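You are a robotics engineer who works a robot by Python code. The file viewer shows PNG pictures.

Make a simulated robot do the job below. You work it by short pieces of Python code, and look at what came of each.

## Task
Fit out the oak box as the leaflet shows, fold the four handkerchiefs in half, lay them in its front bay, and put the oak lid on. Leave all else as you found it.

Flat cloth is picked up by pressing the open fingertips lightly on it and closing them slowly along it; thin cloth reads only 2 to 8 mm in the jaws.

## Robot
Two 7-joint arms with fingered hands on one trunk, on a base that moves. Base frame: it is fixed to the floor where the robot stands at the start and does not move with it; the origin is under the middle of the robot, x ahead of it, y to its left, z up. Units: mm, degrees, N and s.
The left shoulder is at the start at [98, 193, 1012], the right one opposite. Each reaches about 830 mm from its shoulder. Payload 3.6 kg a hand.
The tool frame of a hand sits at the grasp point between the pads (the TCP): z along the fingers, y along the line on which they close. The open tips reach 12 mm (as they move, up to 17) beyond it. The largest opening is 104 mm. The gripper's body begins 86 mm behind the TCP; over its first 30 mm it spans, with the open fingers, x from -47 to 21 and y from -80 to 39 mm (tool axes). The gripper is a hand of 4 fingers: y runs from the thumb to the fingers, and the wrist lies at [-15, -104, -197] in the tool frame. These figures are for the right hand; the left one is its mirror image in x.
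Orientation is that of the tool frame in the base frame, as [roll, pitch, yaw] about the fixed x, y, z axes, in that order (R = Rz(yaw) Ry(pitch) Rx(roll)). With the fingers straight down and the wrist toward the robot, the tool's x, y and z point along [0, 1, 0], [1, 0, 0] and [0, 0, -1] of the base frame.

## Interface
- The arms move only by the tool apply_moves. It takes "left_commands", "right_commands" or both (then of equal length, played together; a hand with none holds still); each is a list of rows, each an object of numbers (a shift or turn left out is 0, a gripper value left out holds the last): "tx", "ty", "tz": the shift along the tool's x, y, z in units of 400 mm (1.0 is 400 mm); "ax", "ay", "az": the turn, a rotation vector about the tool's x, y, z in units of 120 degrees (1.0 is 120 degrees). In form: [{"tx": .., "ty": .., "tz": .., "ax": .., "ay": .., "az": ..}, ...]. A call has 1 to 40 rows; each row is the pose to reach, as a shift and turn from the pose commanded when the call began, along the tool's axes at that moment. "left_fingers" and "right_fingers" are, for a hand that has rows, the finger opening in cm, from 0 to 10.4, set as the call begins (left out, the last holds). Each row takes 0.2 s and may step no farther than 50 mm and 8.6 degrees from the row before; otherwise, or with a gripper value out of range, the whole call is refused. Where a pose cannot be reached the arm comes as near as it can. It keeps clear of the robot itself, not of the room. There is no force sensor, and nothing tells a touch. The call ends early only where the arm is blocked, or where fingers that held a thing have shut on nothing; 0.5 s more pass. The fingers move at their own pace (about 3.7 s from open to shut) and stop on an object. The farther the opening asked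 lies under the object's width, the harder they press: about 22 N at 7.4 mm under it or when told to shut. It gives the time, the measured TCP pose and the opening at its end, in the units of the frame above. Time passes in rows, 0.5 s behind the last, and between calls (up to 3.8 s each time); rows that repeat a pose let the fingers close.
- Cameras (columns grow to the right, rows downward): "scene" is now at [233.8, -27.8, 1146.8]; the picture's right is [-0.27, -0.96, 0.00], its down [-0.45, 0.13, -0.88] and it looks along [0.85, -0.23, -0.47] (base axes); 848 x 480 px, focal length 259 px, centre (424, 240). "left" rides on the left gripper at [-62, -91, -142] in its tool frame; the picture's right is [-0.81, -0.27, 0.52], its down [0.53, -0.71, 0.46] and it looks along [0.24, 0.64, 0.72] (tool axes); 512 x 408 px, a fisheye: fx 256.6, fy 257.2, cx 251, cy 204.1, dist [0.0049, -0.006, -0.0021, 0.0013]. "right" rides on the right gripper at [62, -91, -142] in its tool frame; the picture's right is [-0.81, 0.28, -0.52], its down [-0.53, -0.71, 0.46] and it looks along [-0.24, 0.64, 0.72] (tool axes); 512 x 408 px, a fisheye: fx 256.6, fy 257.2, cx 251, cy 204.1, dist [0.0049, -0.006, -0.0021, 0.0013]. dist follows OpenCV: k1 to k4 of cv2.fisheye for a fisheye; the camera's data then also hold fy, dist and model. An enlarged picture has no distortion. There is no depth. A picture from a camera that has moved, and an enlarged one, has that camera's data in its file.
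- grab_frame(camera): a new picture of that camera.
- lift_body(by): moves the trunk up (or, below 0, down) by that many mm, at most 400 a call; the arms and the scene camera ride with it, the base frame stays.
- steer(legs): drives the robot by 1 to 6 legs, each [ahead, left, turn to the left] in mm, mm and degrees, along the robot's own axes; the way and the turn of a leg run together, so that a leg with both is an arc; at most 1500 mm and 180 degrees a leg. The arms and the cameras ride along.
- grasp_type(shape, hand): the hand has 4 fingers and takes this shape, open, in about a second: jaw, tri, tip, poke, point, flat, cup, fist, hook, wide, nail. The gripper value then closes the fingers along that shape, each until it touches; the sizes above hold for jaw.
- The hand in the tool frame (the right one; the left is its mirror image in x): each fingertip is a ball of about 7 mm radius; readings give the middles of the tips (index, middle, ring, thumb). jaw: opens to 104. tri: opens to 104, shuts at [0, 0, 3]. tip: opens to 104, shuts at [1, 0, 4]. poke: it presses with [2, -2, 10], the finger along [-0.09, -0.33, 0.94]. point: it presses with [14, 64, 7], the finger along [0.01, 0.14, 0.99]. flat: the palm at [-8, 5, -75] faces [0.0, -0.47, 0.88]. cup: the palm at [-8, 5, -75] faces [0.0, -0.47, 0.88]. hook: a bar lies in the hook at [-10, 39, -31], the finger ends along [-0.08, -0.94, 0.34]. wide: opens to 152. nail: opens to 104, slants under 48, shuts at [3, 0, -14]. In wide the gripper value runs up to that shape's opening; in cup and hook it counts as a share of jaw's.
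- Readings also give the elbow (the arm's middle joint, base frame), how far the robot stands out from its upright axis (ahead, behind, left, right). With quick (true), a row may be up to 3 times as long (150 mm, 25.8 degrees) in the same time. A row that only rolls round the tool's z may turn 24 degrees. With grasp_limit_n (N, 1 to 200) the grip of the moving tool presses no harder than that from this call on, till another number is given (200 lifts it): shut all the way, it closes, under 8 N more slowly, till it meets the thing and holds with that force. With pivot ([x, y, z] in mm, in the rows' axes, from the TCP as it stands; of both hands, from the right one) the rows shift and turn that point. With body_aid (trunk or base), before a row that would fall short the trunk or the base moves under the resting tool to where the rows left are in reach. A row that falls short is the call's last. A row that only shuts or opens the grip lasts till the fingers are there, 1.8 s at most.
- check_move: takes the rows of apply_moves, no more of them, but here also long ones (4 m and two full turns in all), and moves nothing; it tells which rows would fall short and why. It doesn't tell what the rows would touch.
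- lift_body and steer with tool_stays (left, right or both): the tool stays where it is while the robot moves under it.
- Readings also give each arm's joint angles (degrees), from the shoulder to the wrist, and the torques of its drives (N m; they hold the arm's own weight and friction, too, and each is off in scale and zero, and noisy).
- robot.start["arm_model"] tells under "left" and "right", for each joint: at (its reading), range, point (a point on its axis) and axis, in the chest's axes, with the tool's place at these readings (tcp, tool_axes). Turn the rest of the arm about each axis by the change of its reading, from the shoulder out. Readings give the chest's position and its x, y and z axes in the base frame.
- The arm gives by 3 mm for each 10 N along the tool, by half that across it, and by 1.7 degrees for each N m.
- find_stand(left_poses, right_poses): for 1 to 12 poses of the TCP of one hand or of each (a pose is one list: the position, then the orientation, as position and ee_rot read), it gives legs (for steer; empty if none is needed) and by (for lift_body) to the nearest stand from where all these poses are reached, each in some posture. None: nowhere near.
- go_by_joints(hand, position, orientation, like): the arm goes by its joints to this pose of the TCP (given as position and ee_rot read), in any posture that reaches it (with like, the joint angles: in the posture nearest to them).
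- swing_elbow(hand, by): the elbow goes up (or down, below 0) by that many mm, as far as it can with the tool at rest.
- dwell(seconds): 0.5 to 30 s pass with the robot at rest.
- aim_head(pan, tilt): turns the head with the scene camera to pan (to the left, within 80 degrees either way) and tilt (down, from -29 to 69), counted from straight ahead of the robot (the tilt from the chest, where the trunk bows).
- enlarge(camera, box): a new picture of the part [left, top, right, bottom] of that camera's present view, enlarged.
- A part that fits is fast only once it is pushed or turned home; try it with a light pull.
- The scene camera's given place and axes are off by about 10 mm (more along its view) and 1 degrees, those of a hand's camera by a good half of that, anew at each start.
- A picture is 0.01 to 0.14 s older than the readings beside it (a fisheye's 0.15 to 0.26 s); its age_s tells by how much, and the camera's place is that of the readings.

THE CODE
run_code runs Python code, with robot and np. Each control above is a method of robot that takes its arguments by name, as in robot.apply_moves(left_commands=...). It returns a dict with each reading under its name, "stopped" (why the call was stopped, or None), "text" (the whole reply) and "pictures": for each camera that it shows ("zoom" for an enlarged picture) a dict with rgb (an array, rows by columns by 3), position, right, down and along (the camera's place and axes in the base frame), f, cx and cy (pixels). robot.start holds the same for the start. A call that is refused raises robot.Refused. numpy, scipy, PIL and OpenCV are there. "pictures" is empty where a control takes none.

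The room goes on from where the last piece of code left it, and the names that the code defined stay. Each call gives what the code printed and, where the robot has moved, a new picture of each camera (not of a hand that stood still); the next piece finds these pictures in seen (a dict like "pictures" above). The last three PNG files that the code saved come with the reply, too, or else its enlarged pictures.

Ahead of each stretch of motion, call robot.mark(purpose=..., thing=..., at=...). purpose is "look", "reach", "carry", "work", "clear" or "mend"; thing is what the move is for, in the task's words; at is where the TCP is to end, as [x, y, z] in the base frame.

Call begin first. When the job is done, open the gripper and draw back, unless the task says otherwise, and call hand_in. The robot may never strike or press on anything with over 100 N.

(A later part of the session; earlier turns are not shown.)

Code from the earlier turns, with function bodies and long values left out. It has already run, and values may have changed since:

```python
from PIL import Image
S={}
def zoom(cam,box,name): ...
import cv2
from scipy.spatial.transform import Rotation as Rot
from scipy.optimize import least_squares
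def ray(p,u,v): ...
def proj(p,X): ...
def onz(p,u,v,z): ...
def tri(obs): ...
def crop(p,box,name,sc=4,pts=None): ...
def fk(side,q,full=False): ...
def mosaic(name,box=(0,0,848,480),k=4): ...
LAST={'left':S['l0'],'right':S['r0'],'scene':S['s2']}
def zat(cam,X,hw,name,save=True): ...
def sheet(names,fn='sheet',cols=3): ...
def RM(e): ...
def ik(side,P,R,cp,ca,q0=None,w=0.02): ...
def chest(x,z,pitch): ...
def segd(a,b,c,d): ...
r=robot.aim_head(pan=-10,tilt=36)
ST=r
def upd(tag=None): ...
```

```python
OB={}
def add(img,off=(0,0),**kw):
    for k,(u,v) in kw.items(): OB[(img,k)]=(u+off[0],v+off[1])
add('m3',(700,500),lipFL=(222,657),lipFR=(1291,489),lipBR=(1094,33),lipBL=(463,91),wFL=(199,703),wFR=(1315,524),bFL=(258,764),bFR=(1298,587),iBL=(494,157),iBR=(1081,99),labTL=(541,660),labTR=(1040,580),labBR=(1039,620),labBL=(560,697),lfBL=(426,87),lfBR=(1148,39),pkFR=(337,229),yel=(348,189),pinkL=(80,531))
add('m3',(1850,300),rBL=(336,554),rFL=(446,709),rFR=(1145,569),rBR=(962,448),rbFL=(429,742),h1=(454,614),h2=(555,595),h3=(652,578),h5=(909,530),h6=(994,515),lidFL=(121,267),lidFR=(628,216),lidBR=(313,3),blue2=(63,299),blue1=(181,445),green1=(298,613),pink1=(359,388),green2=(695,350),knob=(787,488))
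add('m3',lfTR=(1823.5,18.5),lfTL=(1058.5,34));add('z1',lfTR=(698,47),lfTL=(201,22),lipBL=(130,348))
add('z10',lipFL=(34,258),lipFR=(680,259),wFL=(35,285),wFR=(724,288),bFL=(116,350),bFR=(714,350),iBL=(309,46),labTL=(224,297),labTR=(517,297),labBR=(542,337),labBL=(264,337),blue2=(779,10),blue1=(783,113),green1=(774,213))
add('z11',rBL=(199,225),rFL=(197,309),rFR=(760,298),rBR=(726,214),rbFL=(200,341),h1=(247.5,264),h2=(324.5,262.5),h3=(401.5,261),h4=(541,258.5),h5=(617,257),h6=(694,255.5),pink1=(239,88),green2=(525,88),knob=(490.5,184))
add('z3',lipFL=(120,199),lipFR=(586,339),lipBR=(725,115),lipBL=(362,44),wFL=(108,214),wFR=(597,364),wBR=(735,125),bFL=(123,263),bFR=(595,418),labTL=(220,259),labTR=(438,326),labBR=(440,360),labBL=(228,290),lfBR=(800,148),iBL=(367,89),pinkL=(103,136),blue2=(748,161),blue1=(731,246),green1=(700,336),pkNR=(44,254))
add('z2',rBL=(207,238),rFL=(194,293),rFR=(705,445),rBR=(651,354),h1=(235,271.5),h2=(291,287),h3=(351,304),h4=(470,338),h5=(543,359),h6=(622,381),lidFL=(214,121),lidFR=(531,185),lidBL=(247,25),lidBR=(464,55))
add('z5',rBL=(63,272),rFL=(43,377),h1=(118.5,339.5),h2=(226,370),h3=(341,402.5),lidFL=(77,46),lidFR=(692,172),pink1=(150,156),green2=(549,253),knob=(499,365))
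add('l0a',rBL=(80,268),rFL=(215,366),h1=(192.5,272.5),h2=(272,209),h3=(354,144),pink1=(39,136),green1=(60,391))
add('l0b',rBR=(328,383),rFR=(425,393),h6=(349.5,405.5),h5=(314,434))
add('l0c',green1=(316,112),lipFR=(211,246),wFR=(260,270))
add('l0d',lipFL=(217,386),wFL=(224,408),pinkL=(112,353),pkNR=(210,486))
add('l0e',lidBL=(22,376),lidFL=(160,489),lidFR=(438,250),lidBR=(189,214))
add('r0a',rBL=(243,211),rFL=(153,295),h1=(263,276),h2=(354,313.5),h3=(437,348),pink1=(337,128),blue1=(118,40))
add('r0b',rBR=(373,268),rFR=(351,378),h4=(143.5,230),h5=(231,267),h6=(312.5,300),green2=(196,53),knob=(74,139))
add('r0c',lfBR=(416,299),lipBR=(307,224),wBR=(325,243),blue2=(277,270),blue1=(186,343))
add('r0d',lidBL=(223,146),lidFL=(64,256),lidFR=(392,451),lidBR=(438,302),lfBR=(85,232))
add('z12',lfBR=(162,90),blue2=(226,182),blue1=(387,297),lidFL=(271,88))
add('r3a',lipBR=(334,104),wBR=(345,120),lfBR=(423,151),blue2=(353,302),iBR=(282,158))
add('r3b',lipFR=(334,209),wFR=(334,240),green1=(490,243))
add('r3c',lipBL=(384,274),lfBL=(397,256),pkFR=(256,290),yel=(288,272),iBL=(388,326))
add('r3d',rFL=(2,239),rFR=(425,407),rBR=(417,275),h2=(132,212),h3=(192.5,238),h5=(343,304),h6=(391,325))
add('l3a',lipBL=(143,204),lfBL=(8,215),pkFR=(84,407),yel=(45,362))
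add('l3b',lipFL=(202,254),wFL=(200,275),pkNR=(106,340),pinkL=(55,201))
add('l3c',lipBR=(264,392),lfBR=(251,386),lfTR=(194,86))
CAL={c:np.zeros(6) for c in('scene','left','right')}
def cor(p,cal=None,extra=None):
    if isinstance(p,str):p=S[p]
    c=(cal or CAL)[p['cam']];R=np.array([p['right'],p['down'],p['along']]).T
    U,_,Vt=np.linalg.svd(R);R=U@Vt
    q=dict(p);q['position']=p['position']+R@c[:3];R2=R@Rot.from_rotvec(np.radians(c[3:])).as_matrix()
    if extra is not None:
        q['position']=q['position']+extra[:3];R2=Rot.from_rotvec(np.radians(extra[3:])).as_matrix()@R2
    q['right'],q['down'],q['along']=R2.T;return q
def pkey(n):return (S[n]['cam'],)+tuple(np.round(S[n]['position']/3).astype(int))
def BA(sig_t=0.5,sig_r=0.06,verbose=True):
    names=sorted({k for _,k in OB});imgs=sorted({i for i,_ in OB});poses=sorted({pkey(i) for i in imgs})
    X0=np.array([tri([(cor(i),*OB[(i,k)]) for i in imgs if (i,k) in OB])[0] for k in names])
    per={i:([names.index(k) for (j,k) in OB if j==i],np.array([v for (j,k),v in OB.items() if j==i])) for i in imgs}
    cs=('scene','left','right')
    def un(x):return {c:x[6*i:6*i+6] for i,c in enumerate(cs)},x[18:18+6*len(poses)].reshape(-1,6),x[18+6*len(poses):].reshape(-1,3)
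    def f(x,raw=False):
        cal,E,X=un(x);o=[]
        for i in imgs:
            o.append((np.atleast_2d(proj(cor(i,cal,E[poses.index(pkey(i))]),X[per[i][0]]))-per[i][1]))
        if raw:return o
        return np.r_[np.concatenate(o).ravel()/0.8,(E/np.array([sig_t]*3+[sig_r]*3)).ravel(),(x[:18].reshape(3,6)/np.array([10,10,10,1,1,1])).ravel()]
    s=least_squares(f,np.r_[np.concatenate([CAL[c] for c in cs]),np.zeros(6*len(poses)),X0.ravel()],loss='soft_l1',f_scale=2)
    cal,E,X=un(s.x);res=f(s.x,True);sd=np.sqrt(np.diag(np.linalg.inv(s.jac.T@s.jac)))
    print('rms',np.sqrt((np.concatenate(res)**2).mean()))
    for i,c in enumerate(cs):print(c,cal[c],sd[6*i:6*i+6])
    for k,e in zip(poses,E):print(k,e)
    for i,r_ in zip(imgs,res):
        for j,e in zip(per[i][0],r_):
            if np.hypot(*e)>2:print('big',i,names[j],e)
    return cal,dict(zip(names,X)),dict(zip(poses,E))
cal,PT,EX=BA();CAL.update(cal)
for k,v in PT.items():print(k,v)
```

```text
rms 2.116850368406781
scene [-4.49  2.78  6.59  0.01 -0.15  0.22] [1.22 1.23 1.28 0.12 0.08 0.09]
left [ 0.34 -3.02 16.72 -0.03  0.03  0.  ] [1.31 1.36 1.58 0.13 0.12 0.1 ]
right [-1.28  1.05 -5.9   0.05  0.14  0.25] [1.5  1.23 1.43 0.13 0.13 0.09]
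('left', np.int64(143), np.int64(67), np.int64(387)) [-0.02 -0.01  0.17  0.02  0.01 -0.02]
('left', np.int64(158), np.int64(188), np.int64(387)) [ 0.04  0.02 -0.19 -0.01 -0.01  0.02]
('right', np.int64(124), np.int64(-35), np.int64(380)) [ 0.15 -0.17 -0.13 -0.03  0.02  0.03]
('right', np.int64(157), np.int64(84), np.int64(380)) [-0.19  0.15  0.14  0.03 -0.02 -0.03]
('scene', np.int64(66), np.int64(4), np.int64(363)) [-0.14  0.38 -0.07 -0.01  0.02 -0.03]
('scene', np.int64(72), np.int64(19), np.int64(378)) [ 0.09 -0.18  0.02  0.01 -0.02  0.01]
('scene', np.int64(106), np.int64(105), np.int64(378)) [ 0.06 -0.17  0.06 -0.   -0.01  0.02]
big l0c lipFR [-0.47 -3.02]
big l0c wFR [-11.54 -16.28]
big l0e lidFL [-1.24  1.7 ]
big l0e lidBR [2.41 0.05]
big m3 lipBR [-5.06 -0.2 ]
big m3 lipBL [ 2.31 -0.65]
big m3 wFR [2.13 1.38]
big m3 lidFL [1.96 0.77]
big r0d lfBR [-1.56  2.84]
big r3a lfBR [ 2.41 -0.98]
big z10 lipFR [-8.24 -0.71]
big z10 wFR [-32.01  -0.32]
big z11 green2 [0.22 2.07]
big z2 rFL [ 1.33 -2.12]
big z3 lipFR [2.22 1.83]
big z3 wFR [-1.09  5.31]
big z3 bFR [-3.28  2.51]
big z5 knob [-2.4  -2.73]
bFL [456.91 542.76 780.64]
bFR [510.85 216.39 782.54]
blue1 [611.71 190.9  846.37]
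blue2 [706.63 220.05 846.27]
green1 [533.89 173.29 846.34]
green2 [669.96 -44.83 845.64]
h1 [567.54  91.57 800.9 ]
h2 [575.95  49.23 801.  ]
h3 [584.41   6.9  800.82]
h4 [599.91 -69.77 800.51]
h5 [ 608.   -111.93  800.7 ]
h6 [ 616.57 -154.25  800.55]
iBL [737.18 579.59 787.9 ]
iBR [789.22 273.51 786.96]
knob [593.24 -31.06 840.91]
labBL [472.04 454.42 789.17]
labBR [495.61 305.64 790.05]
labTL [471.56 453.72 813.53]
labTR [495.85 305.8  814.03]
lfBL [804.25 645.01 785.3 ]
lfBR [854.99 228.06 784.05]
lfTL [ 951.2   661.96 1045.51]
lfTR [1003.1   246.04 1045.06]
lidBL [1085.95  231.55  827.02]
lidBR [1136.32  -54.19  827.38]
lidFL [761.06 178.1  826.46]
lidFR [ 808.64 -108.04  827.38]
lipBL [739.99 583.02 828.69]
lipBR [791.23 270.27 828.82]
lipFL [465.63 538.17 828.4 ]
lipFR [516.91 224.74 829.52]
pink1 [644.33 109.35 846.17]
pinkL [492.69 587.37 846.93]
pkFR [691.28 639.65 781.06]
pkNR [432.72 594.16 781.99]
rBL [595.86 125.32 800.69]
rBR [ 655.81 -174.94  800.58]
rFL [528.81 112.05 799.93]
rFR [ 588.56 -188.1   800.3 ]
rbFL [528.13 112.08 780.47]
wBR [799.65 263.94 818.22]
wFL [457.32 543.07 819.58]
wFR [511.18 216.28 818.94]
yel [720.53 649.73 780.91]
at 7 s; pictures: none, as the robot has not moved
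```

```python
for k in [('l0c','wFR'),('m3','lipBR'),('z10','lipFR'),('z10','wFR'),('z3','wFR'),('z3','bFR'),('z5','knob')]:OB.pop(k)
F0={'scene':259.2,'left':256.6,'right':256.6}
CAL={c:np.r_[CAL[c],0] for c in CAL}
def cor(p,cal=None,extra=None):
    if isinstance(p,str):p=S[p]
    c=(cal or CAL)[p['cam']];R=np.array([p['right'],p['down'],p['along']]).T
    U,_,Vt=np.linalg.svd(R);R=U@Vt
    q=dict(p);q['position']=p['position']+R@c[:3];R2=R@Rot.from_rotvec(np.radians(c[3:6])).as_matrix()
    q['f']=p['f']*(1+c[6]/100)
    if 'fy' in p:q['fy']=p['fy']*(1+c[6]/100)
    if extra is not None:
        q['position']=q['position']+extra[:3];R2=Rot.from_rotvec(np.radians(extra[3:])).as_matrix()@R2
    q['right'],q['down'],q['along']=R2.T;return q
def BA(sig_t=0.5,sig_r=0.06,sf=2):
    imgs=sorted({i for i,_ in OB});poses=sorted({pkey(i) for i in imgs})
    names=sorted({k for _,k in OB if len({pkey(i) for i,kk in OB if kk==k})>1})
    X0=np.array([tri([(cor(i),*OB[(i,k)]) for i in imgs if (i,k) in OB])[0] for k in names])
    per={i:([names.index(k) for (j,k) in OB if j==i and k in names],np.array([v for (j,k),v in OB.items() if j==i and k in names])) for i in imgs}
    cs=('scene','left','right')
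    def un(x):return {c:x[7*i:7*i+7] for i,c in enumerate(cs)},x[21:21+6*len(poses)].reshape(-1,6),x[21+6*len(poses):].reshape(-1,3)
    def f(x,raw=False):
        cal,E,X=un(x);o=[]
        for i in imgs:
            o.append((np.atleast_2d(proj(cor(i,cal,E[poses.index(pkey(i))]),X[per[i][0]]))-per[i][1]))
        if raw:return o
        return np.r_[np.concatenate(o).ravel()/0.7,(E/np.array([sig_t]*3+[sig_r]*3)).ravel(),(x[:21].reshape(3,7)/np.array([10,10,15,1,1,1,sf])).ravel()]
    s=least_squares(f,np.r_[np.concatenate([CAL[c] for c in cs]),np.zeros(6*len(poses)),X0.ravel()],loss='soft_l1',f_scale=2)
    cal,E,X=un(s.x);res=f(s.x,True);sd=np.sqrt(np.diag(np.linalg.inv(s.jac.T@s.jac)))
    print('rms',np.sqrt((np.concatenate(res)**2).mean()),s.cost)
    for i,c in enumerate(cs):print(c,cal[c],sd[7*i:7*i+7])
    for k,e in zip(poses,E):print(k[0],e)
    for i,r_ in zip(imgs,res):
        for j,e in zip(per[i][0],r_):
            if np.hypot(*e)>2:print('big',i,names[j],e)
    return cal,dict(zip(names,X)),dict(zip(poses,E))
cal0,PT0,EX0=BA(sf=0.001)
cal,PT,EX=BA();
for k in('lipFL','lipFR','lipBL','lipBR','rFL','rbFL','yel'):print(k,PT0[k],PT[k])
```

```text
rms 0.6356915031015195 132.21488955689654
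scene [-4.31  2.46  6.27  0.04 -0.12  0.19 -0.  ] [1.2  1.21 1.27 0.12 0.08 0.09 0.  ]
left [ 0.37 -2.92 16.19  0.04  0.02 -0.02 -0.  ] [1.28 1.34 1.56 0.13 0.12 0.1  0.  ]
right [-1.66  0.88 -6.68  0.06  0.25  0.26 -0.  ] [1.48 1.2  1.41 0.12 0.13 0.08 0.  ]
left [-0.12  0.05  0.31  0.01  0.01 -0.04]
left [ 0.14 -0.03 -0.32 -0.01 -0.01  0.04]
right [ 0.21 -0.08 -0.17 -0.02  0.03  0.03]
right [-0.23  0.04  0.17  0.03 -0.02 -0.03]
scene [-0.12  0.24 -0.19 -0.    0.02 -0.02]
scene [ 0.1  -0.22  0.07  0.01 -0.01  0.02]
scene [ 0.02 -0.01  0.12 -0.01 -0.01 -0.  ]
big l0c lipFR [-1.53 -1.74]
big l0e lidFL [-1.23  1.67]
big l0e lidBR [2.38 0.22]
big m3 lipBL [ 2.03 -0.66]
big m3 lidFL [2.12 0.78]
big r0d lfBR [-1.44  2.9 ]
big r3a lfBR [ 2.38 -0.83]
big r3b lipFR [-2.35  0.35]
big z2 rFL [ 1.13 -2.08]
big z5 rFL [-2.2  -0.26]
rms 0.6361426712410784 131.89138660320148
scene [-4.26  2.43  6.67  0.02 -0.11  0.19 -0.1 ] [1.22 1.21 1.41 0.12 0.08 0.09 0.15]
left [ 0.32 -3.02 16.72  0.03  0.05 -0.02 -0.15] [1.32 1.35 1.85 0.13 0.13 0.1  0.29]
right [-1.59  0.91 -6.36  0.05  0.25  0.26 -0.08] [1.49 1.2  1.75 0.13 0.13 0.08 0.32]
left [-0.1   0.03  0.29  0.01  0.01 -0.05]
left [ 0.12 -0.01 -0.3  -0.01 -0.01  0.05]
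right [ 0.2  -0.05 -0.18 -0.03  0.03  0.02]
right [-0.22  0.02  0.18  0.03 -0.02 -0.03]
scene [-0.11  0.2  -0.17 -0.    0.02 -0.02]
scene [ 0.09 -0.19  0.05  0.   -0.    0.01]
scene [ 0.02 -0.    0.12 -0.01 -0.01  0.  ]
big l0c lipFR [-1.48 -1.73]
big l0e lidFL [-1.24  1.67]
big l0e lidBR [2.26 0.29]
big m3 lipBL [ 2.16 -0.68]
big m3 lidFL [2.27 0.77]
big r0d lfBR [-1.35  2.94]
big r3a lfBR [ 2.5  -0.75]
big r3b lipFR [-2.37  0.33]
big z2 rFL [ 1.13 -2.08]
big z5 rFL [-2.2  -0.25]
lipFL [465.74 537.89 828.8 ] [465.85 537.87 828.6 ]
lipFR [516.11 224.92 831.78] [516.16 224.79 831.67]
lipBL [740.04 582.7  829.31] [740.13 582.62 829.18]
lipBR [791.67 270.38 829.36] [791.75 270.21 829.24]
rFL [528.64 111.84 800.81] [528.66 111.68 800.73]
rbFL [528.1  111.76 781.23] [528.09 111.6  781.16]
yel [720.72 649.4  781.41] [720.75 649.33 781.29]
at 7 s; pictures: none, as the robot has not moved
```

```python
CAL.update(cal0);PT=PT0
def pose(side,st=None):
    st=st or ST
    return np.array(st[side+'_position']),RM(st[side+'_ee_rot'])
def tips(side,st=None):
    st=st or ST
    P,R=pose(side,st);return P+np.array(st[side+'_fingertips'])@R.T
def ball(p,X,r):
    d=X-p['position'];d/=np.linalg.norm(d);a=np.cross(d,[0,0,1.]);a/=np.linalg.norm(a);b=np.cross(d,a)
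    t=np.linspace(0,2*np.pi,30)[:,None];return X+r*(np.cos(t)*a+np.sin(t)*b)
def circ(X,r,n=40):
    t=np.linspace(0,2*np.pi,n);return np.array(X)+r*np.stack([np.cos(t),np.sin(t),0*t],1)
def view(n,box=None,sc=1,lines=(),balls=(),pts=(),gain=1,p=None):
    p=p or cor(n);H,W=p['rgb'].shape[:2];box=box or (0,0,W,H);box=[max(0,int(box[0])),max(0,int(box[1])),min(W,int(box[2])),min(H,int(box[3]))]
    im=p['rgb'][box[1]:box[3],box[0]:box[2]]
    if gain!=1:im=(255*(im/255.)**(1/gain)).astype(np.uint8)
    im=cv2.resize(im,None,fx=sc,fy=sc,interpolation=cv2.INTER_CUBIC).copy()
    def px(X):return np.round(((np.atleast_2d(proj(p,X))-box[:2])*sc-.5)*8).astype(np.int32)
    for L in list(lines)+[ball(p,np.array(X,float),r) for X,r in balls]:
        L=np.array(L,float)
        if p.get('model')=='fisheye':L=np.concatenate([np.linspace(a,b,10) for a,b in zip(L[:-1],L[1:])])
        if ((L-p['position'])@p['along']).min()>1:cv2.polylines(im,[px(L)],False,(0,255,255),1,cv2.LINE_AA,3)
    for X in pts:cv2.circle(im,tuple(int(a) for a in px(X)[0]),16,(255,0,0),1,cv2.LINE_AA,3)
    return im
def around(n,X,hw,hh=None):
    u,v=proj(cor(n),X);hh=hh or hw;return (u-hw,v-hh,u+hw,v+hh)
tr=tips('right');tl=tips('left')
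zat('right',pose('right')[0]+pose('right')[1]@[0,50,0],40,'r3f',0);zat('right',tr[3],40,'r3g',0);zat('left',tl[1],40,'l3f',0);zat('left',tl[3],40,'l3g',0)
sheet([view('m3',(1950,200,2400,620),1.2,balls=[(t,7) for t in tr],gain=1.4),view('m3',(0,180,640,620),0.8,balls=[(t,7) for t in tl],gain=1.4)]+[view(n,balls=[(t,7) for t in tt],gain=1.4) for n,tt in(('r3f',tr),('r3g',tr),('l3f',tl),('l3g',tl))])
```

```text
at 7 s; pictures: sheet.png
```

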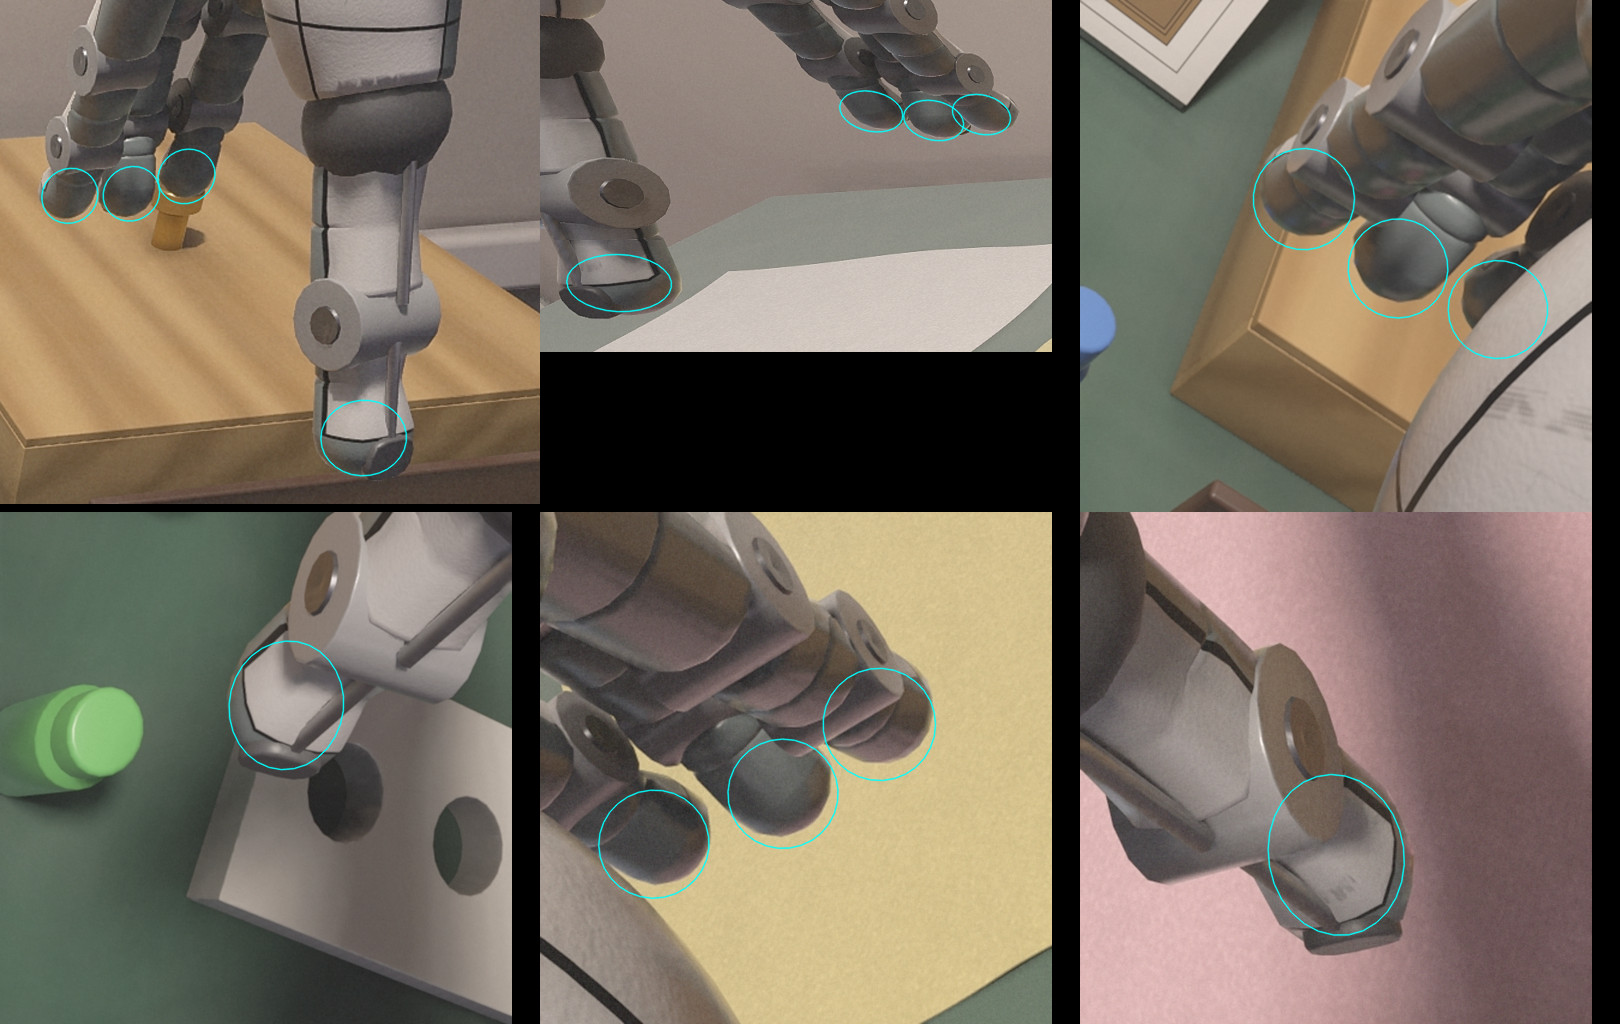

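```python
def zat(cam,X,hw,name,save=False):
    u,v=proj(cor(LAST[cam]),X)
    W,H=(848,480) if cam=='scene' else (512,408)
    hh=hw*480/848 if cam=='scene' else hw
    u=min(max(u,hw),W-hw);v=min(max(v,hh),H-hh)
    box=[int(round(u-hw)),int(round(v-hh)),int(round(u+hw)),int(round(v+hh))]
    p=robot.enlarge(camera=cam,box=box)['pictures']['zoom'];p['cam']=cam;S[name]=p
    if save:Image.fromarray(p['rgb']).save(name+'.png')
    return p
ribL=tri([(cor('m3'),700+441,500+220),(cor('l3a'),283,364),(cor('r3c'),286,332)]);ribR=tri([(cor('m3'),700+1115,500+146),(cor('r3a'),222,257)])
print(ribL,ribR);ribL=ribL[0];ribR=ribR[0]
dL=tri([(cor('m3'),1850+176,300+319),(cor('z5'),59,75),(cor('z11'),153,35),(cor('r3a'),446,418)]);dR=tri([(cor('m3'),1850+770,300+257),(cor('z5'),795,238),(cor('z11'),679,35),(cor('r0b'),396,78)]);print(dL,dR);dL=dL[0];dR=dR[0]
for n,X in(('ribL',ribL),('ribR',ribR),('dL',dL),('dR',dR)):
    zat('scene',X-[0,0,10],70,'s3'+n);zat('right',X-[0,0,10],25,'r3'+n)
zat('left',ribL,25,'l3ribL')
def cv_(n,X,hw=50,sc=5,**k):
    b=[int(a) for a in around(n,X,hw)];b[0]=max(b[0],0);b[1]=max(b[1],0);print(n,b[:2],sc);return view(n,b,sc,**k)
sheet([cv_('s3ribL',ribL-[0,0,12],64,4,gain=1.6),cv_('s3ribR',ribR-[0,0,12],64,4,gain=1.6),view('r3ribL',gain=1.6),view('r3ribR',gain=1.6),view('l3ribL',gain=1.6),view('r3dL',gain=1.6),cv_('s3dL',dL-[0,0,25],85,3,gain=1.6),cv_('s3dR',dR-[0,0,25],85,3,gain=1.6),view('r3dR',gain=1.6)])
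```

```text
(array([656.06, 561.49, 820.79]), [1.0, 0.4, 0.9]) (array([705.18, 263.34, 820.66]), [0.0, 0.0])
(array([696.47, 170.  , 843.25]), [0.3, 0.2, 0.2, 0.3]) (array([ 744.47, -131.81,  844.11]), [0.4, 0.4, 0.3, 0.4])
s3ribL [360, 182] 4
s3ribR [362, 181] 4
s3dL [327, 192] 3
s3dR [317, 190] 3
at 7 s; pictures: sheet.png
```

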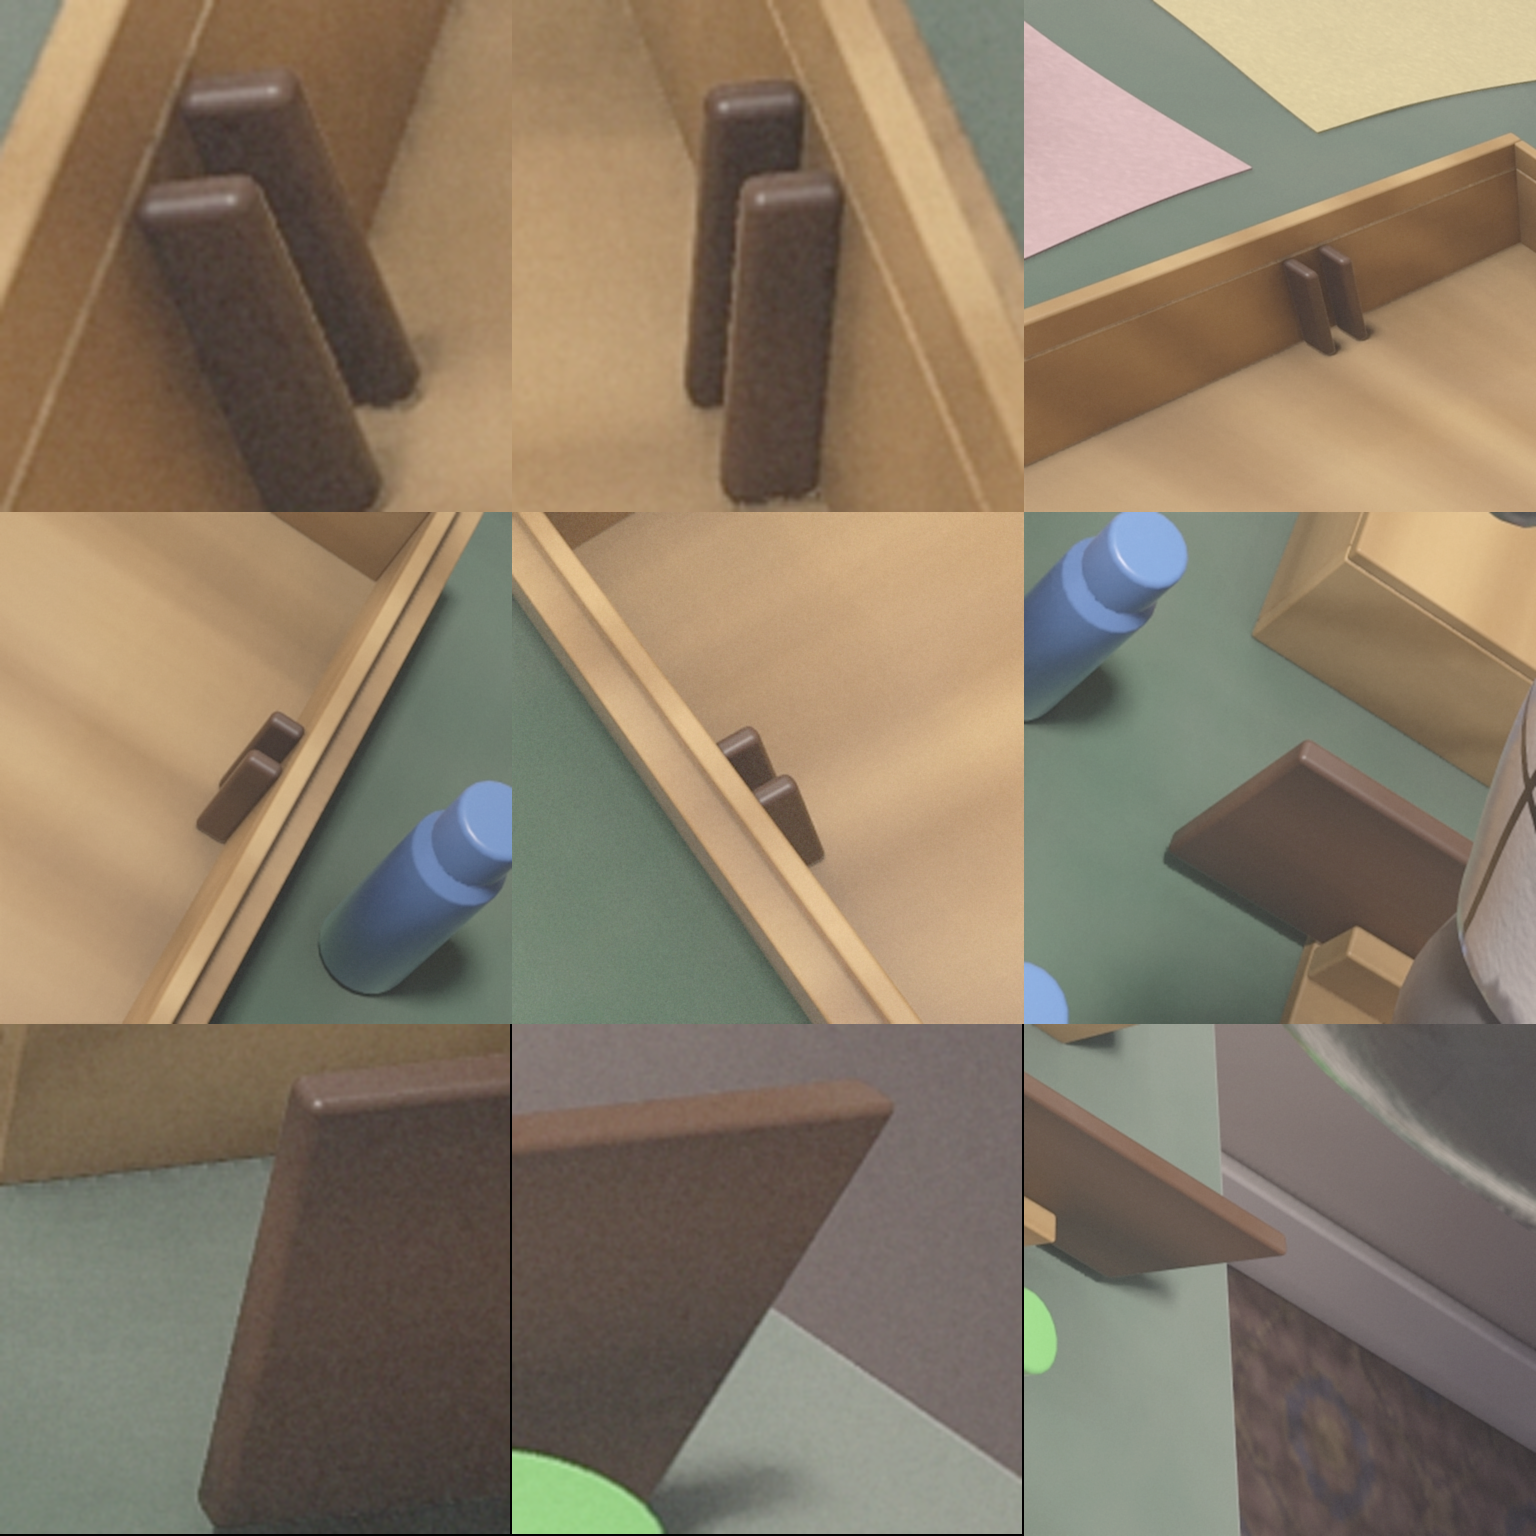

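```python
from scipy.ndimage import map_coordinates,gaussian_filter
rb={}
rb['Lf']=tri([(cor('s3ribL'),420,203),(cor('r3ribL'),311,253)]);rb['Ln']=tri([(cor('s3ribL'),409,229),(cor('r3ribL'),276,267)])
rb['Rf']=tri([(cor('s3ribR'),422.5,204),(cor('r3ribR'),287,212)]);rb['Rn']=tri([(cor('s3ribR'),431.75,227.5),(cor('r3ribR'),264,251)])
print(rb)
_G={}
def gimg(n):
    if n not in _G or _G[n][0] is not S[n]['rgb']:_G[n]=(S[n]['rgb'],gaussian_filter(S[n]['rgb'].astype(np.float32),(0.8,0.8,0)))
    return _G[n][1]
def edge_meas(n,p,A,B,ts,w,thr=4):
    g=gimg(n);H,W=g.shape[:2];out=[]
    for t in ts:
        X=A+(B-A)*t
        if (X-p['position'])@p['along']<20:continue
        a=proj(p,X);b=proj(p,X+(B-A)/np.linalg.norm(B-A));d=(b-a);sc=np.linalg.norm(d);d/=sc;nn=np.array([-d[1],d[0]])
        wp=max(2.5,w*p['f']/np.linalg.norm(X-p['position']))
        if not(wp+6<a[0]<W-wp-6 and wp+6<a[1]<H-wp-6):continue
        s=np.arange(-wp-1,wp+1.01,0.25);l=np.arange(-4,4.1,1)
        q=a+s[:,None,None]*nn+l[None,:,None]*d
        pr=np.stack([map_coordinates(g[...,c],[q[...,1]-.5,q[...,0]-.5],order=1).mean(1) for c in range(3)],1)
        gr=np.linalg.norm(pr[4:]-pr[:-4],axis=1);ss=s[2:-2];k=gr.argmax()
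        if gr[k]<thr or k in(0,len(gr)-1):continue
        lo=k;hi=k
        while lo>0 and gr[lo-1]>0.7*gr[k]:lo-=1
        while hi<len(gr)-1 and gr[hi+1]>0.7*gr[k]:hi+=1
        ww=gr[lo:hi+1]-0.7*gr[k];s0=(ww*ss[lo:hi+1]).sum()/ww.sum()
        out.append((t,a+s0*nn,nn))
    return out
def fit_edges(model,x0,spec,ws=(2,1.2,0.8),sig=None,verbose=True,ns=24):
    # model(x)->dict name:(A,B); spec: {img:[names or (name,t0,t1)]}
    x=np.array(x0,float);x0=x.copy();P={n:cor(n) for n in spec}
    for w in ws:
        M=model(x);D=[]
        for n,es in spec.items():
            for e in es:
                e,t0,t1=(e,.04,.96) if isinstance(e,str) else e
                m=edge_meas(n,P[n],*M[e],np.linspace(t0,t1,ns),w)
                if m:D.append((n,e,np.array([a[0] for a in m]),np.array([a[1] for a in m]),np.array([a[2] for a in m])))
        def f(x,raw=False):
            M=model(x);o=[]
            for n,e,t,q,nn in D:
                A,B=M[e];X=A+(B-A)*t[:,None]
                o.append(((np.atleast_2d(proj(P[n],X))-q)*nn).sum(1)*np.linalg.norm(X-P[n]['position'],axis=1)/P[n]['f'])
            if raw:return o
            return np.r_[np.concatenate(o)/0.25,(x-x0)/(np.array(sig) if sig is not None else 20)]
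        s=least_squares(f,x,loss='cauchy',f_scale=1.5);x=s.x
    if verbose:
        for (n,e,*_),r_ in zip(D,f(x,True)):print(f'{n}:{e} n{len(r_)} {np.median(r_):.2f}/{np.median(abs(r_-np.median(r_))):.2f}',end=' | ')
        print()
    return x
def frame(x,y,z,yaw):
    R=Rot.from_euler('z',yaw,degrees=True).as_matrix();o=np.array([x,y,z],float)
    return lambda *a:o+np.array(a if len(a)==3 else a[0],float)@R.T
def rect(F,a,b,z,pre,du=0):
    c={'FL':F(du-a,b,z),'FR':F(du-a,-b,z),'BL':F(du+a,b,z),'BR':F(du+a,-b,z)}
    return {pre+'F':(c['FL'],c['FR']),pre+'B':(c['BL'],c['BR']),pre+'L':(c['FL'],c['BL']),pre+'R':(c['FR'],c['BR'])}
def boxm(x):
    cx,cy,z0,yaw,a,b,tl,tw,hl,hw,hf=x;F=frame(cx,cy,z0,yaw);M={}
    M.update(rect(F,a,b,hl,'i'));M.update(rect(F,a+tl,b+tl,hl,'l'));M.update(rect(F,a+tw,b+tw,hw,'w'));M.update(rect(F,a+tw,b+tw,0,'b'));M.update(rect(F,a,b,hf,'f'));return M
c=(PT['lipFL']+PT['lipBR'])/2
xb=[c[0],c[1],781.3,9.35,135.5,155,3.8,11,48,38.2,6]
spec={'m3':['iF','iB','iL','iR','lF','lB','lL','lR','wF',('fB',.05,.95),('fL',.3,.65),('fR',.3,.65)],'r3a':['iR','wR','lB','iB'],'r3b':['iF','lF','iR','wF','wR'],'r3c':['lL','iL','lB','iB',('fL',.2,.65)],'l3a':['iL','wL','lB','iB','fB'],'l3b':['iL','wL','iF','wF'],'l3ribL':['iL','wL'],'r3ribR':['iR','wR'],'z3':['iF','lF','lB','iB','lL','iL','wF'],'z10':['iF','lF','wF','lL','iL']}
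xb=fit_edges(boxm,xb,spec,sig=[5,5,.5,2,5,5,2,2,2,2,2]);print(xb)
FB=frame(*xb[:4])
def toF(x4,X):return (np.array(X)-x4[:3])@Rot.from_euler('z',x4[3],degrees=True).as_matrix()
for k,v in rb.items():print(k,toF(xb,v[0]))
L=list(boxm(xb).values())
sheet([view(n,lines=L,gain=1.3) for n in('r3a','r3b','r3c','l3a','l3b','l3ribL')])
Image.fromarray(view('m3',(850,500,2100,1300),lines=L)).save('a.png')
```

```text
{'Lf': (array([662.76, 562.37, 819.86]), [0.2, 0.2]), 'Ln': (array([651.01, 560.15, 820.4 ]), [0.1, 0.1]), 'Rf': (array([711.98, 264.56, 819.97]), [0.0, 0.0]), 'Rn': (array([700.83, 262.68, 819.49]), [0.0, 0.0])}
m3:iF n24 -0.04/0.11 | m3:iB n24 -0.19/0.01 | m3:iL n24 -0.21/0.03 | m3:iR n24 0.15/0.02 | m3:lF n24 0.04/0.04 | m3:lB n20 -0.03/0.04 | m3:lL n24 0.18/0.05 | m3:lR n23 0.46/0.11 | m3:wF n24 -0.04/0.02 | m3:fB n24 0.10/0.02 | m3:fL n24 0.01/0.02 | m3:fR n24 -0.02/0.02 | r3a:iR n17 -0.15/0.04 | r3a:wR n16 -0.08/0.01 | r3a:lB n5 0.10/0.01 | r3a:iB n5 -0.00/0.00 | r3b:iF n9 -0.56/0.03 | r3b:lF n8 0.60/0.06 | r3b:iR n7 -0.16/0.04 | r3b:wF n8 0.44/0.06 | r3b:wR n8 -0.03/0.01 | r3c:lL n19 -0.05/0.06 | r3c:iL n19 -0.11/0.09 | r3c:lB n6 0.26/0.00 | r3c:iB n7 -0.03/0.00 | r3c:fL n24 -0.08/0.09 | l3a:iL n13 0.21/0.07 | l3a:wL n12 0.03/0.05 | l3a:lB n10 -0.02/0.04 | l3a:iB n10 -0.00/0.05 | l3a:fB n11 0.03/0.04 | l3b:iL n11 0.59/0.08 | l3b:wL n12 -0.21/0.16 | l3b:iF n8 -0.81/0.09 | l3b:wF n8 0.03/0.04 | l3ribL:iL n11 0.22/0.07 | l3ribL:wL n9 0.07/0.03 | r3ribR:iR n13 -0.10/0.03 | r3ribR:wR n13 -0.05/0.00 | z3:iF n17 -0.10/0.48 | z3:lF n24 -0.20/0.04 | z3:lB n23 -1.78/0.27 | z3:iB n24 0.02/0.29 | z3:lL n2 -0.04/0.12 | z3:iL n24 -0.17/0.02 | z3:wF n24 -0.26/0.04 | z10:iF n19 0.33/0.05 | z10:lF n24 0.21/0.02 | z10:wF n24 0.15/0.10 | z10:lL n20 0.23/0.09 | z10:iL n20 -0.02/0.08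 | 
[628.29 403.61 781.4    9.47 135.16 155.23   3.9   10.86  48.49  38.44   6.9 ]
Lf [ 60.13 150.92  38.46]
Ln [ 48.18 150.67  39.01]
Rf [  59.66 -150.93   38.57]
Rn [  48.35 -150.95   38.09]
at 7 s; pictures: sheet.png, a.png
```

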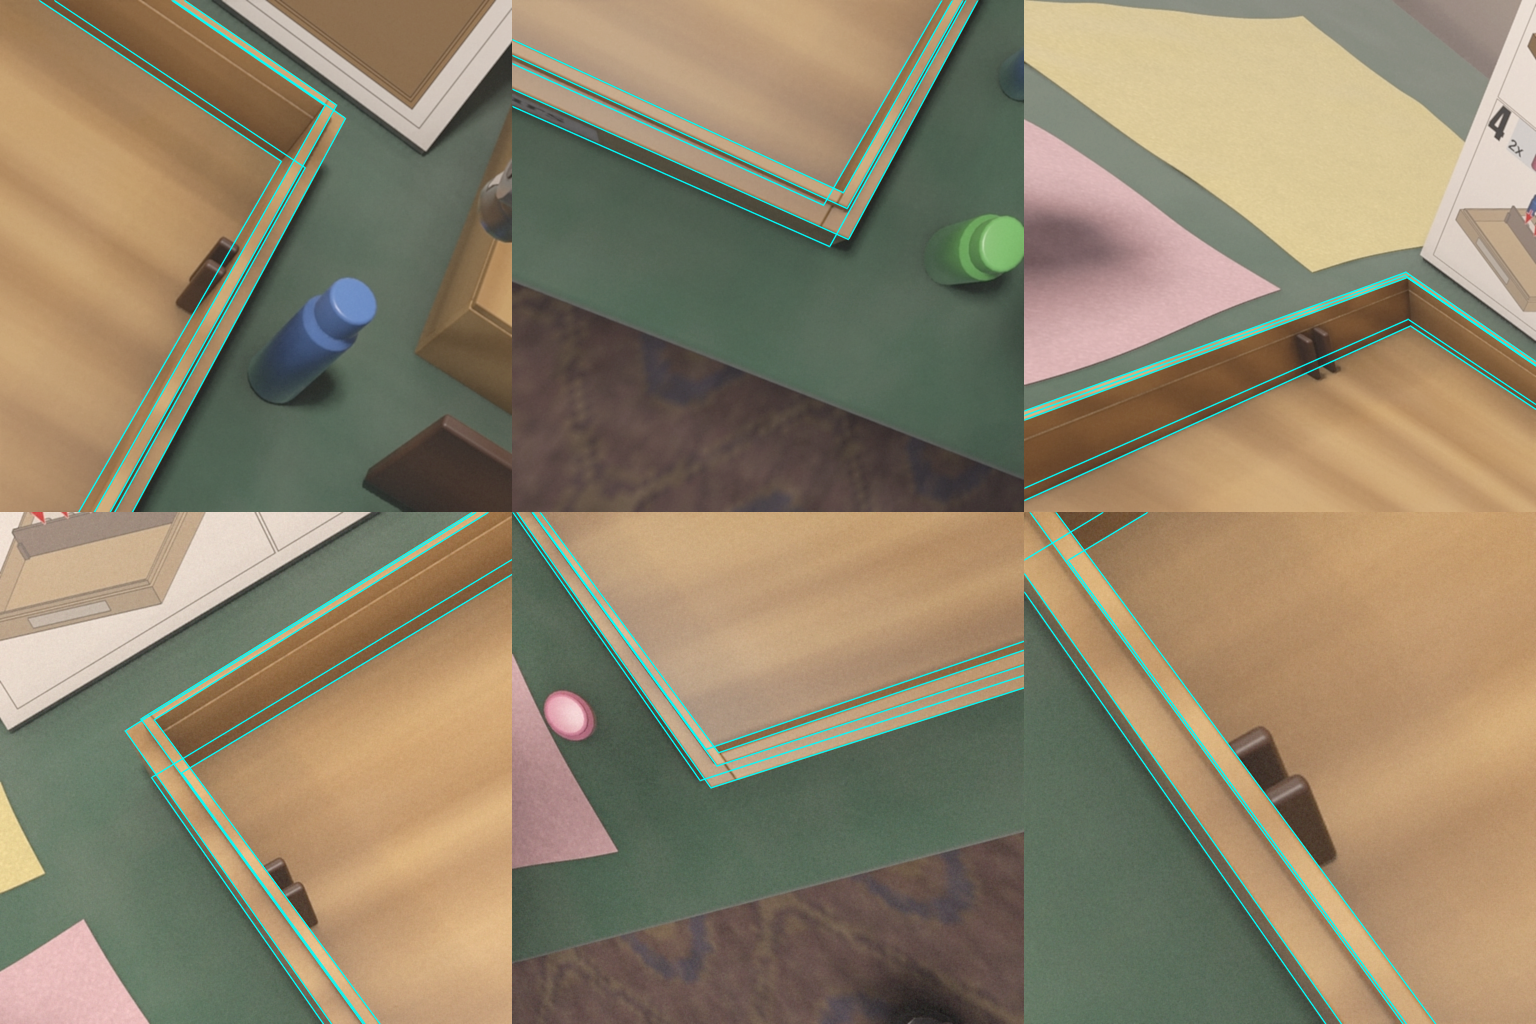

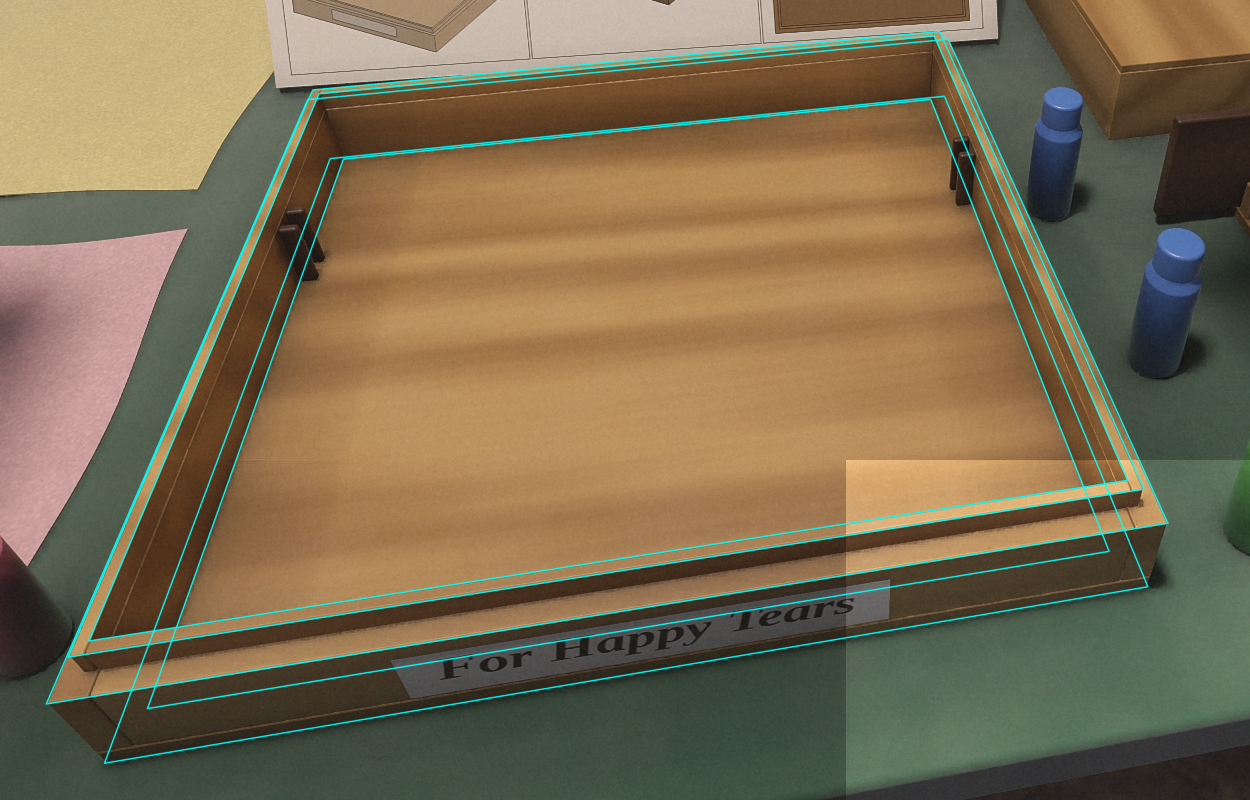

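```python
def slab(F,a,b,z0,z1):
    M={};M.update(rect(F,a,b,z1,'t'));M.update(rect(F,a,b,z0,'b'))
    for k,(su,sv) in dict(FL=(-1,1),FR=(-1,-1),BL=(1,1),BR=(1,-1)).items():M['v'+k]=(F(su*a,sv*b,z0),F(su*a,sv*b,z1))
    return M
def divm(x):return slab(frame(*x[:4]),x[4],x[5],0,x[6])
c=(dL+dR)/2
xd=[c[0]+1,c[1],786,9.0,2.5,153.3,58]
spec={'m3':[('tB',.02,.25),('tB',.45,.75),'vBL',('vFR',.4,.95),('bF',.02,.1)],'s3dL':[('tB',.01,.2),'vBL'],'s3dR':[('tB',.85,.99),('vFR',.4,.95)],'r3dL':[('tB',.01,.15),'vBL',('bF',.01,.1)],'r3dR':[('tB',.7,.99),'vFR'],'z5':['tB','vFL','vFR',('bF',.01,.08)],'z11':['tB','vFL','vFR'],'r0b':[('tB',.7,.99),'vFR'],'r0a':[('tB',.01,.4),'vFL'],'z12':[('tB',.01,.2),'vBL']}
xd=fit_edges(divm,xd,spec,sig=[5,5,3,2,1,3,3]);print(xd)
def rackm(x):return slab(frame(*x[:4]),x[4],x[5],0,x[6])
c=(PT['rFL']+PT['rBR'])/2
xr=[c[0],c[1],781.4,11.2,34.2,153,20]
spec={'m3':['tF','tB','tL','tR','bL'],'z11':['tF','tB','tL','tR'],'r0a':['tF','tB','tL'],'r0b':['tF','tB','tR'],'l0a':['tF','tB','tL','bL'],'r3d':['tF','tB','tR'],'z2':['tF','tB','tL','tR']}
xr=fit_edges(rackm,xr,spec,sig=[5,5,.3,2,3,3,3]);print(xr)
for k in('h1','h2','h3','h4','h5','h6','knob'):print(k,toF(xr,PT[k]))
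for k in('blue1','blue2','green1','green2','pink1','pinkL'):print(k,PT[k],toF(xb,PT[k]))
L=list(divm(xd).values())+list(rackm(xr).values())
for k in('blue1','blue2','green1','green2','pink1','pinkL'):
    X=PT[k];L+=[circ(X,8),circ([X[0],X[1],781.4],10.5),circ(X-[0,0,14],10.5),circ(X-[0,0,14],8)]
for k in('h1','h2','h3','h4','h5','h6'):L.append(circ(PT[k],12))
X=PT['knob'];L+=[circ(X,13),circ(X-[0,0,10],13),circ([X[0],X[1],801.4],8)]
Image.fromarray(view('m3',(1850,520,3030,1080),1.4,lines=L)).save('a.png')
sheet([view(n,lines=L,gain=1.3) for n in('r3dL','r3dR','r3d','r0a','r0b','l0a')])
```

```text
m3:tB n11 -0.11/0.15 | m3:tB n15 -0.15/0.04 | m3:vBL n24 -0.13/0.01 | m3:vFR n24 0.04/0.06 | m3:bF n3 0.19/0.00 | s3dL:tB n18 -0.17/0.08 | s3dL:vBL n23 -0.13/0.01 | s3dR:tB n24 -0.19/0.03 | s3dR:vFR n24 -0.04/0.03 | r3dL:tB n22 0.05/0.01 | r3dL:vBL n24 -0.10/0.01 | r3dR:tB n24 0.25/0.01 | r3dR:vFR n20 -0.13/0.01 | z5:tB n11 -0.37/0.08 | z5:vFL n24 0.23/0.01 | z5:vFR n24 0.06/0.03 | z5:bF n17 -0.01/0.02 | z11:tB n10 0.73/0.03 | z11:vFL n24 0.01/0.01 | z11:vFR n24 0.07/0.01 | r0b:tB n11 0.30/0.02 | r0b:vFR n23 -0.13/0.01 | r0a:tB n1 0.21/0.00 | r0a:vFL n24 -0.06/0.03 | z12:tB n24 0.22/0.05 | z12:vBL n24 0.39/0.05 | 
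[720.93  18.81 786.04   9.4    2.37 153.35  57.68]
m3:tF n24 -0.15/0.09 | m3:tB n21 -0.32/0.03 | m3:tL n24 -0.05/0.07 | m3:tR n24 0.25/0.01 | m3:bL n24 -0.01/0.02 | z11:tF n24 0.24/0.08 | z11:tB n24 0.37/0.09 | z11:tL n24 -0.23/0.05 | z11:tR n24 -0.17/0.02 | r0a:tF n13 0.19/0.01 | r0a:tB n11 0.20/0.01 | r0a:tL n24 0.01/0.01 | r0b:tF n13 0.20/0.02 | r0b:tB n13 0.16/0.01 | r0b:tR n24 -0.10/0.02 | l0a:tF n11 0.58/0.14 | l0a:tB n14 0.39/0.13 | l0a:tL n24 0.02/0.04 | l0a:bL n24 0.06/0.05 | r3d:tF n24 -0.08/0.09 | r3d:tB n21 -0.10/0.05 | r3d:tR n24 -0.21/0.03 | z2:tF n24 -0.52/0.03 | z2:tB n24 -0.37/0.07 | z2:tL n24 0.15/0.05 | z2:tR n24 0.75/0.01 | 
[591.98 -31.51 780.52  11.2   34.57 153.35  21.15]
h1 [ -0.32 125.28  21.33]
h2 [-0.33 82.18 21.48]
h3 [-0.28 39.07 21.35]
h4 [ -0.11 -38.97  21.25]
h5 [ -0.33 -81.83  21.42]
h6 [  -0.18 -124.93   21.33]
knob [ 0.9   0.81 61.77]
blue1 [611.53 190.6  847.17] [ -51.6  -207.35   65.77]
blue2 [706.51 219.79 847.03] [  46.9  -194.19   65.63]
green1 [533.71 173.05 847.08] [-131.24 -211.85   65.69]
green2 [669.52 -44.9  846.74] [ -33.16 -449.18   65.35]
pink1 [644.03 109.11 847.1 ] [ -32.95 -293.08   65.71]
pinkL [492.75 587.   847.46] [-103.5   203.2    66.06]
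at 7 s; pictures: a.png, sheet.png
```

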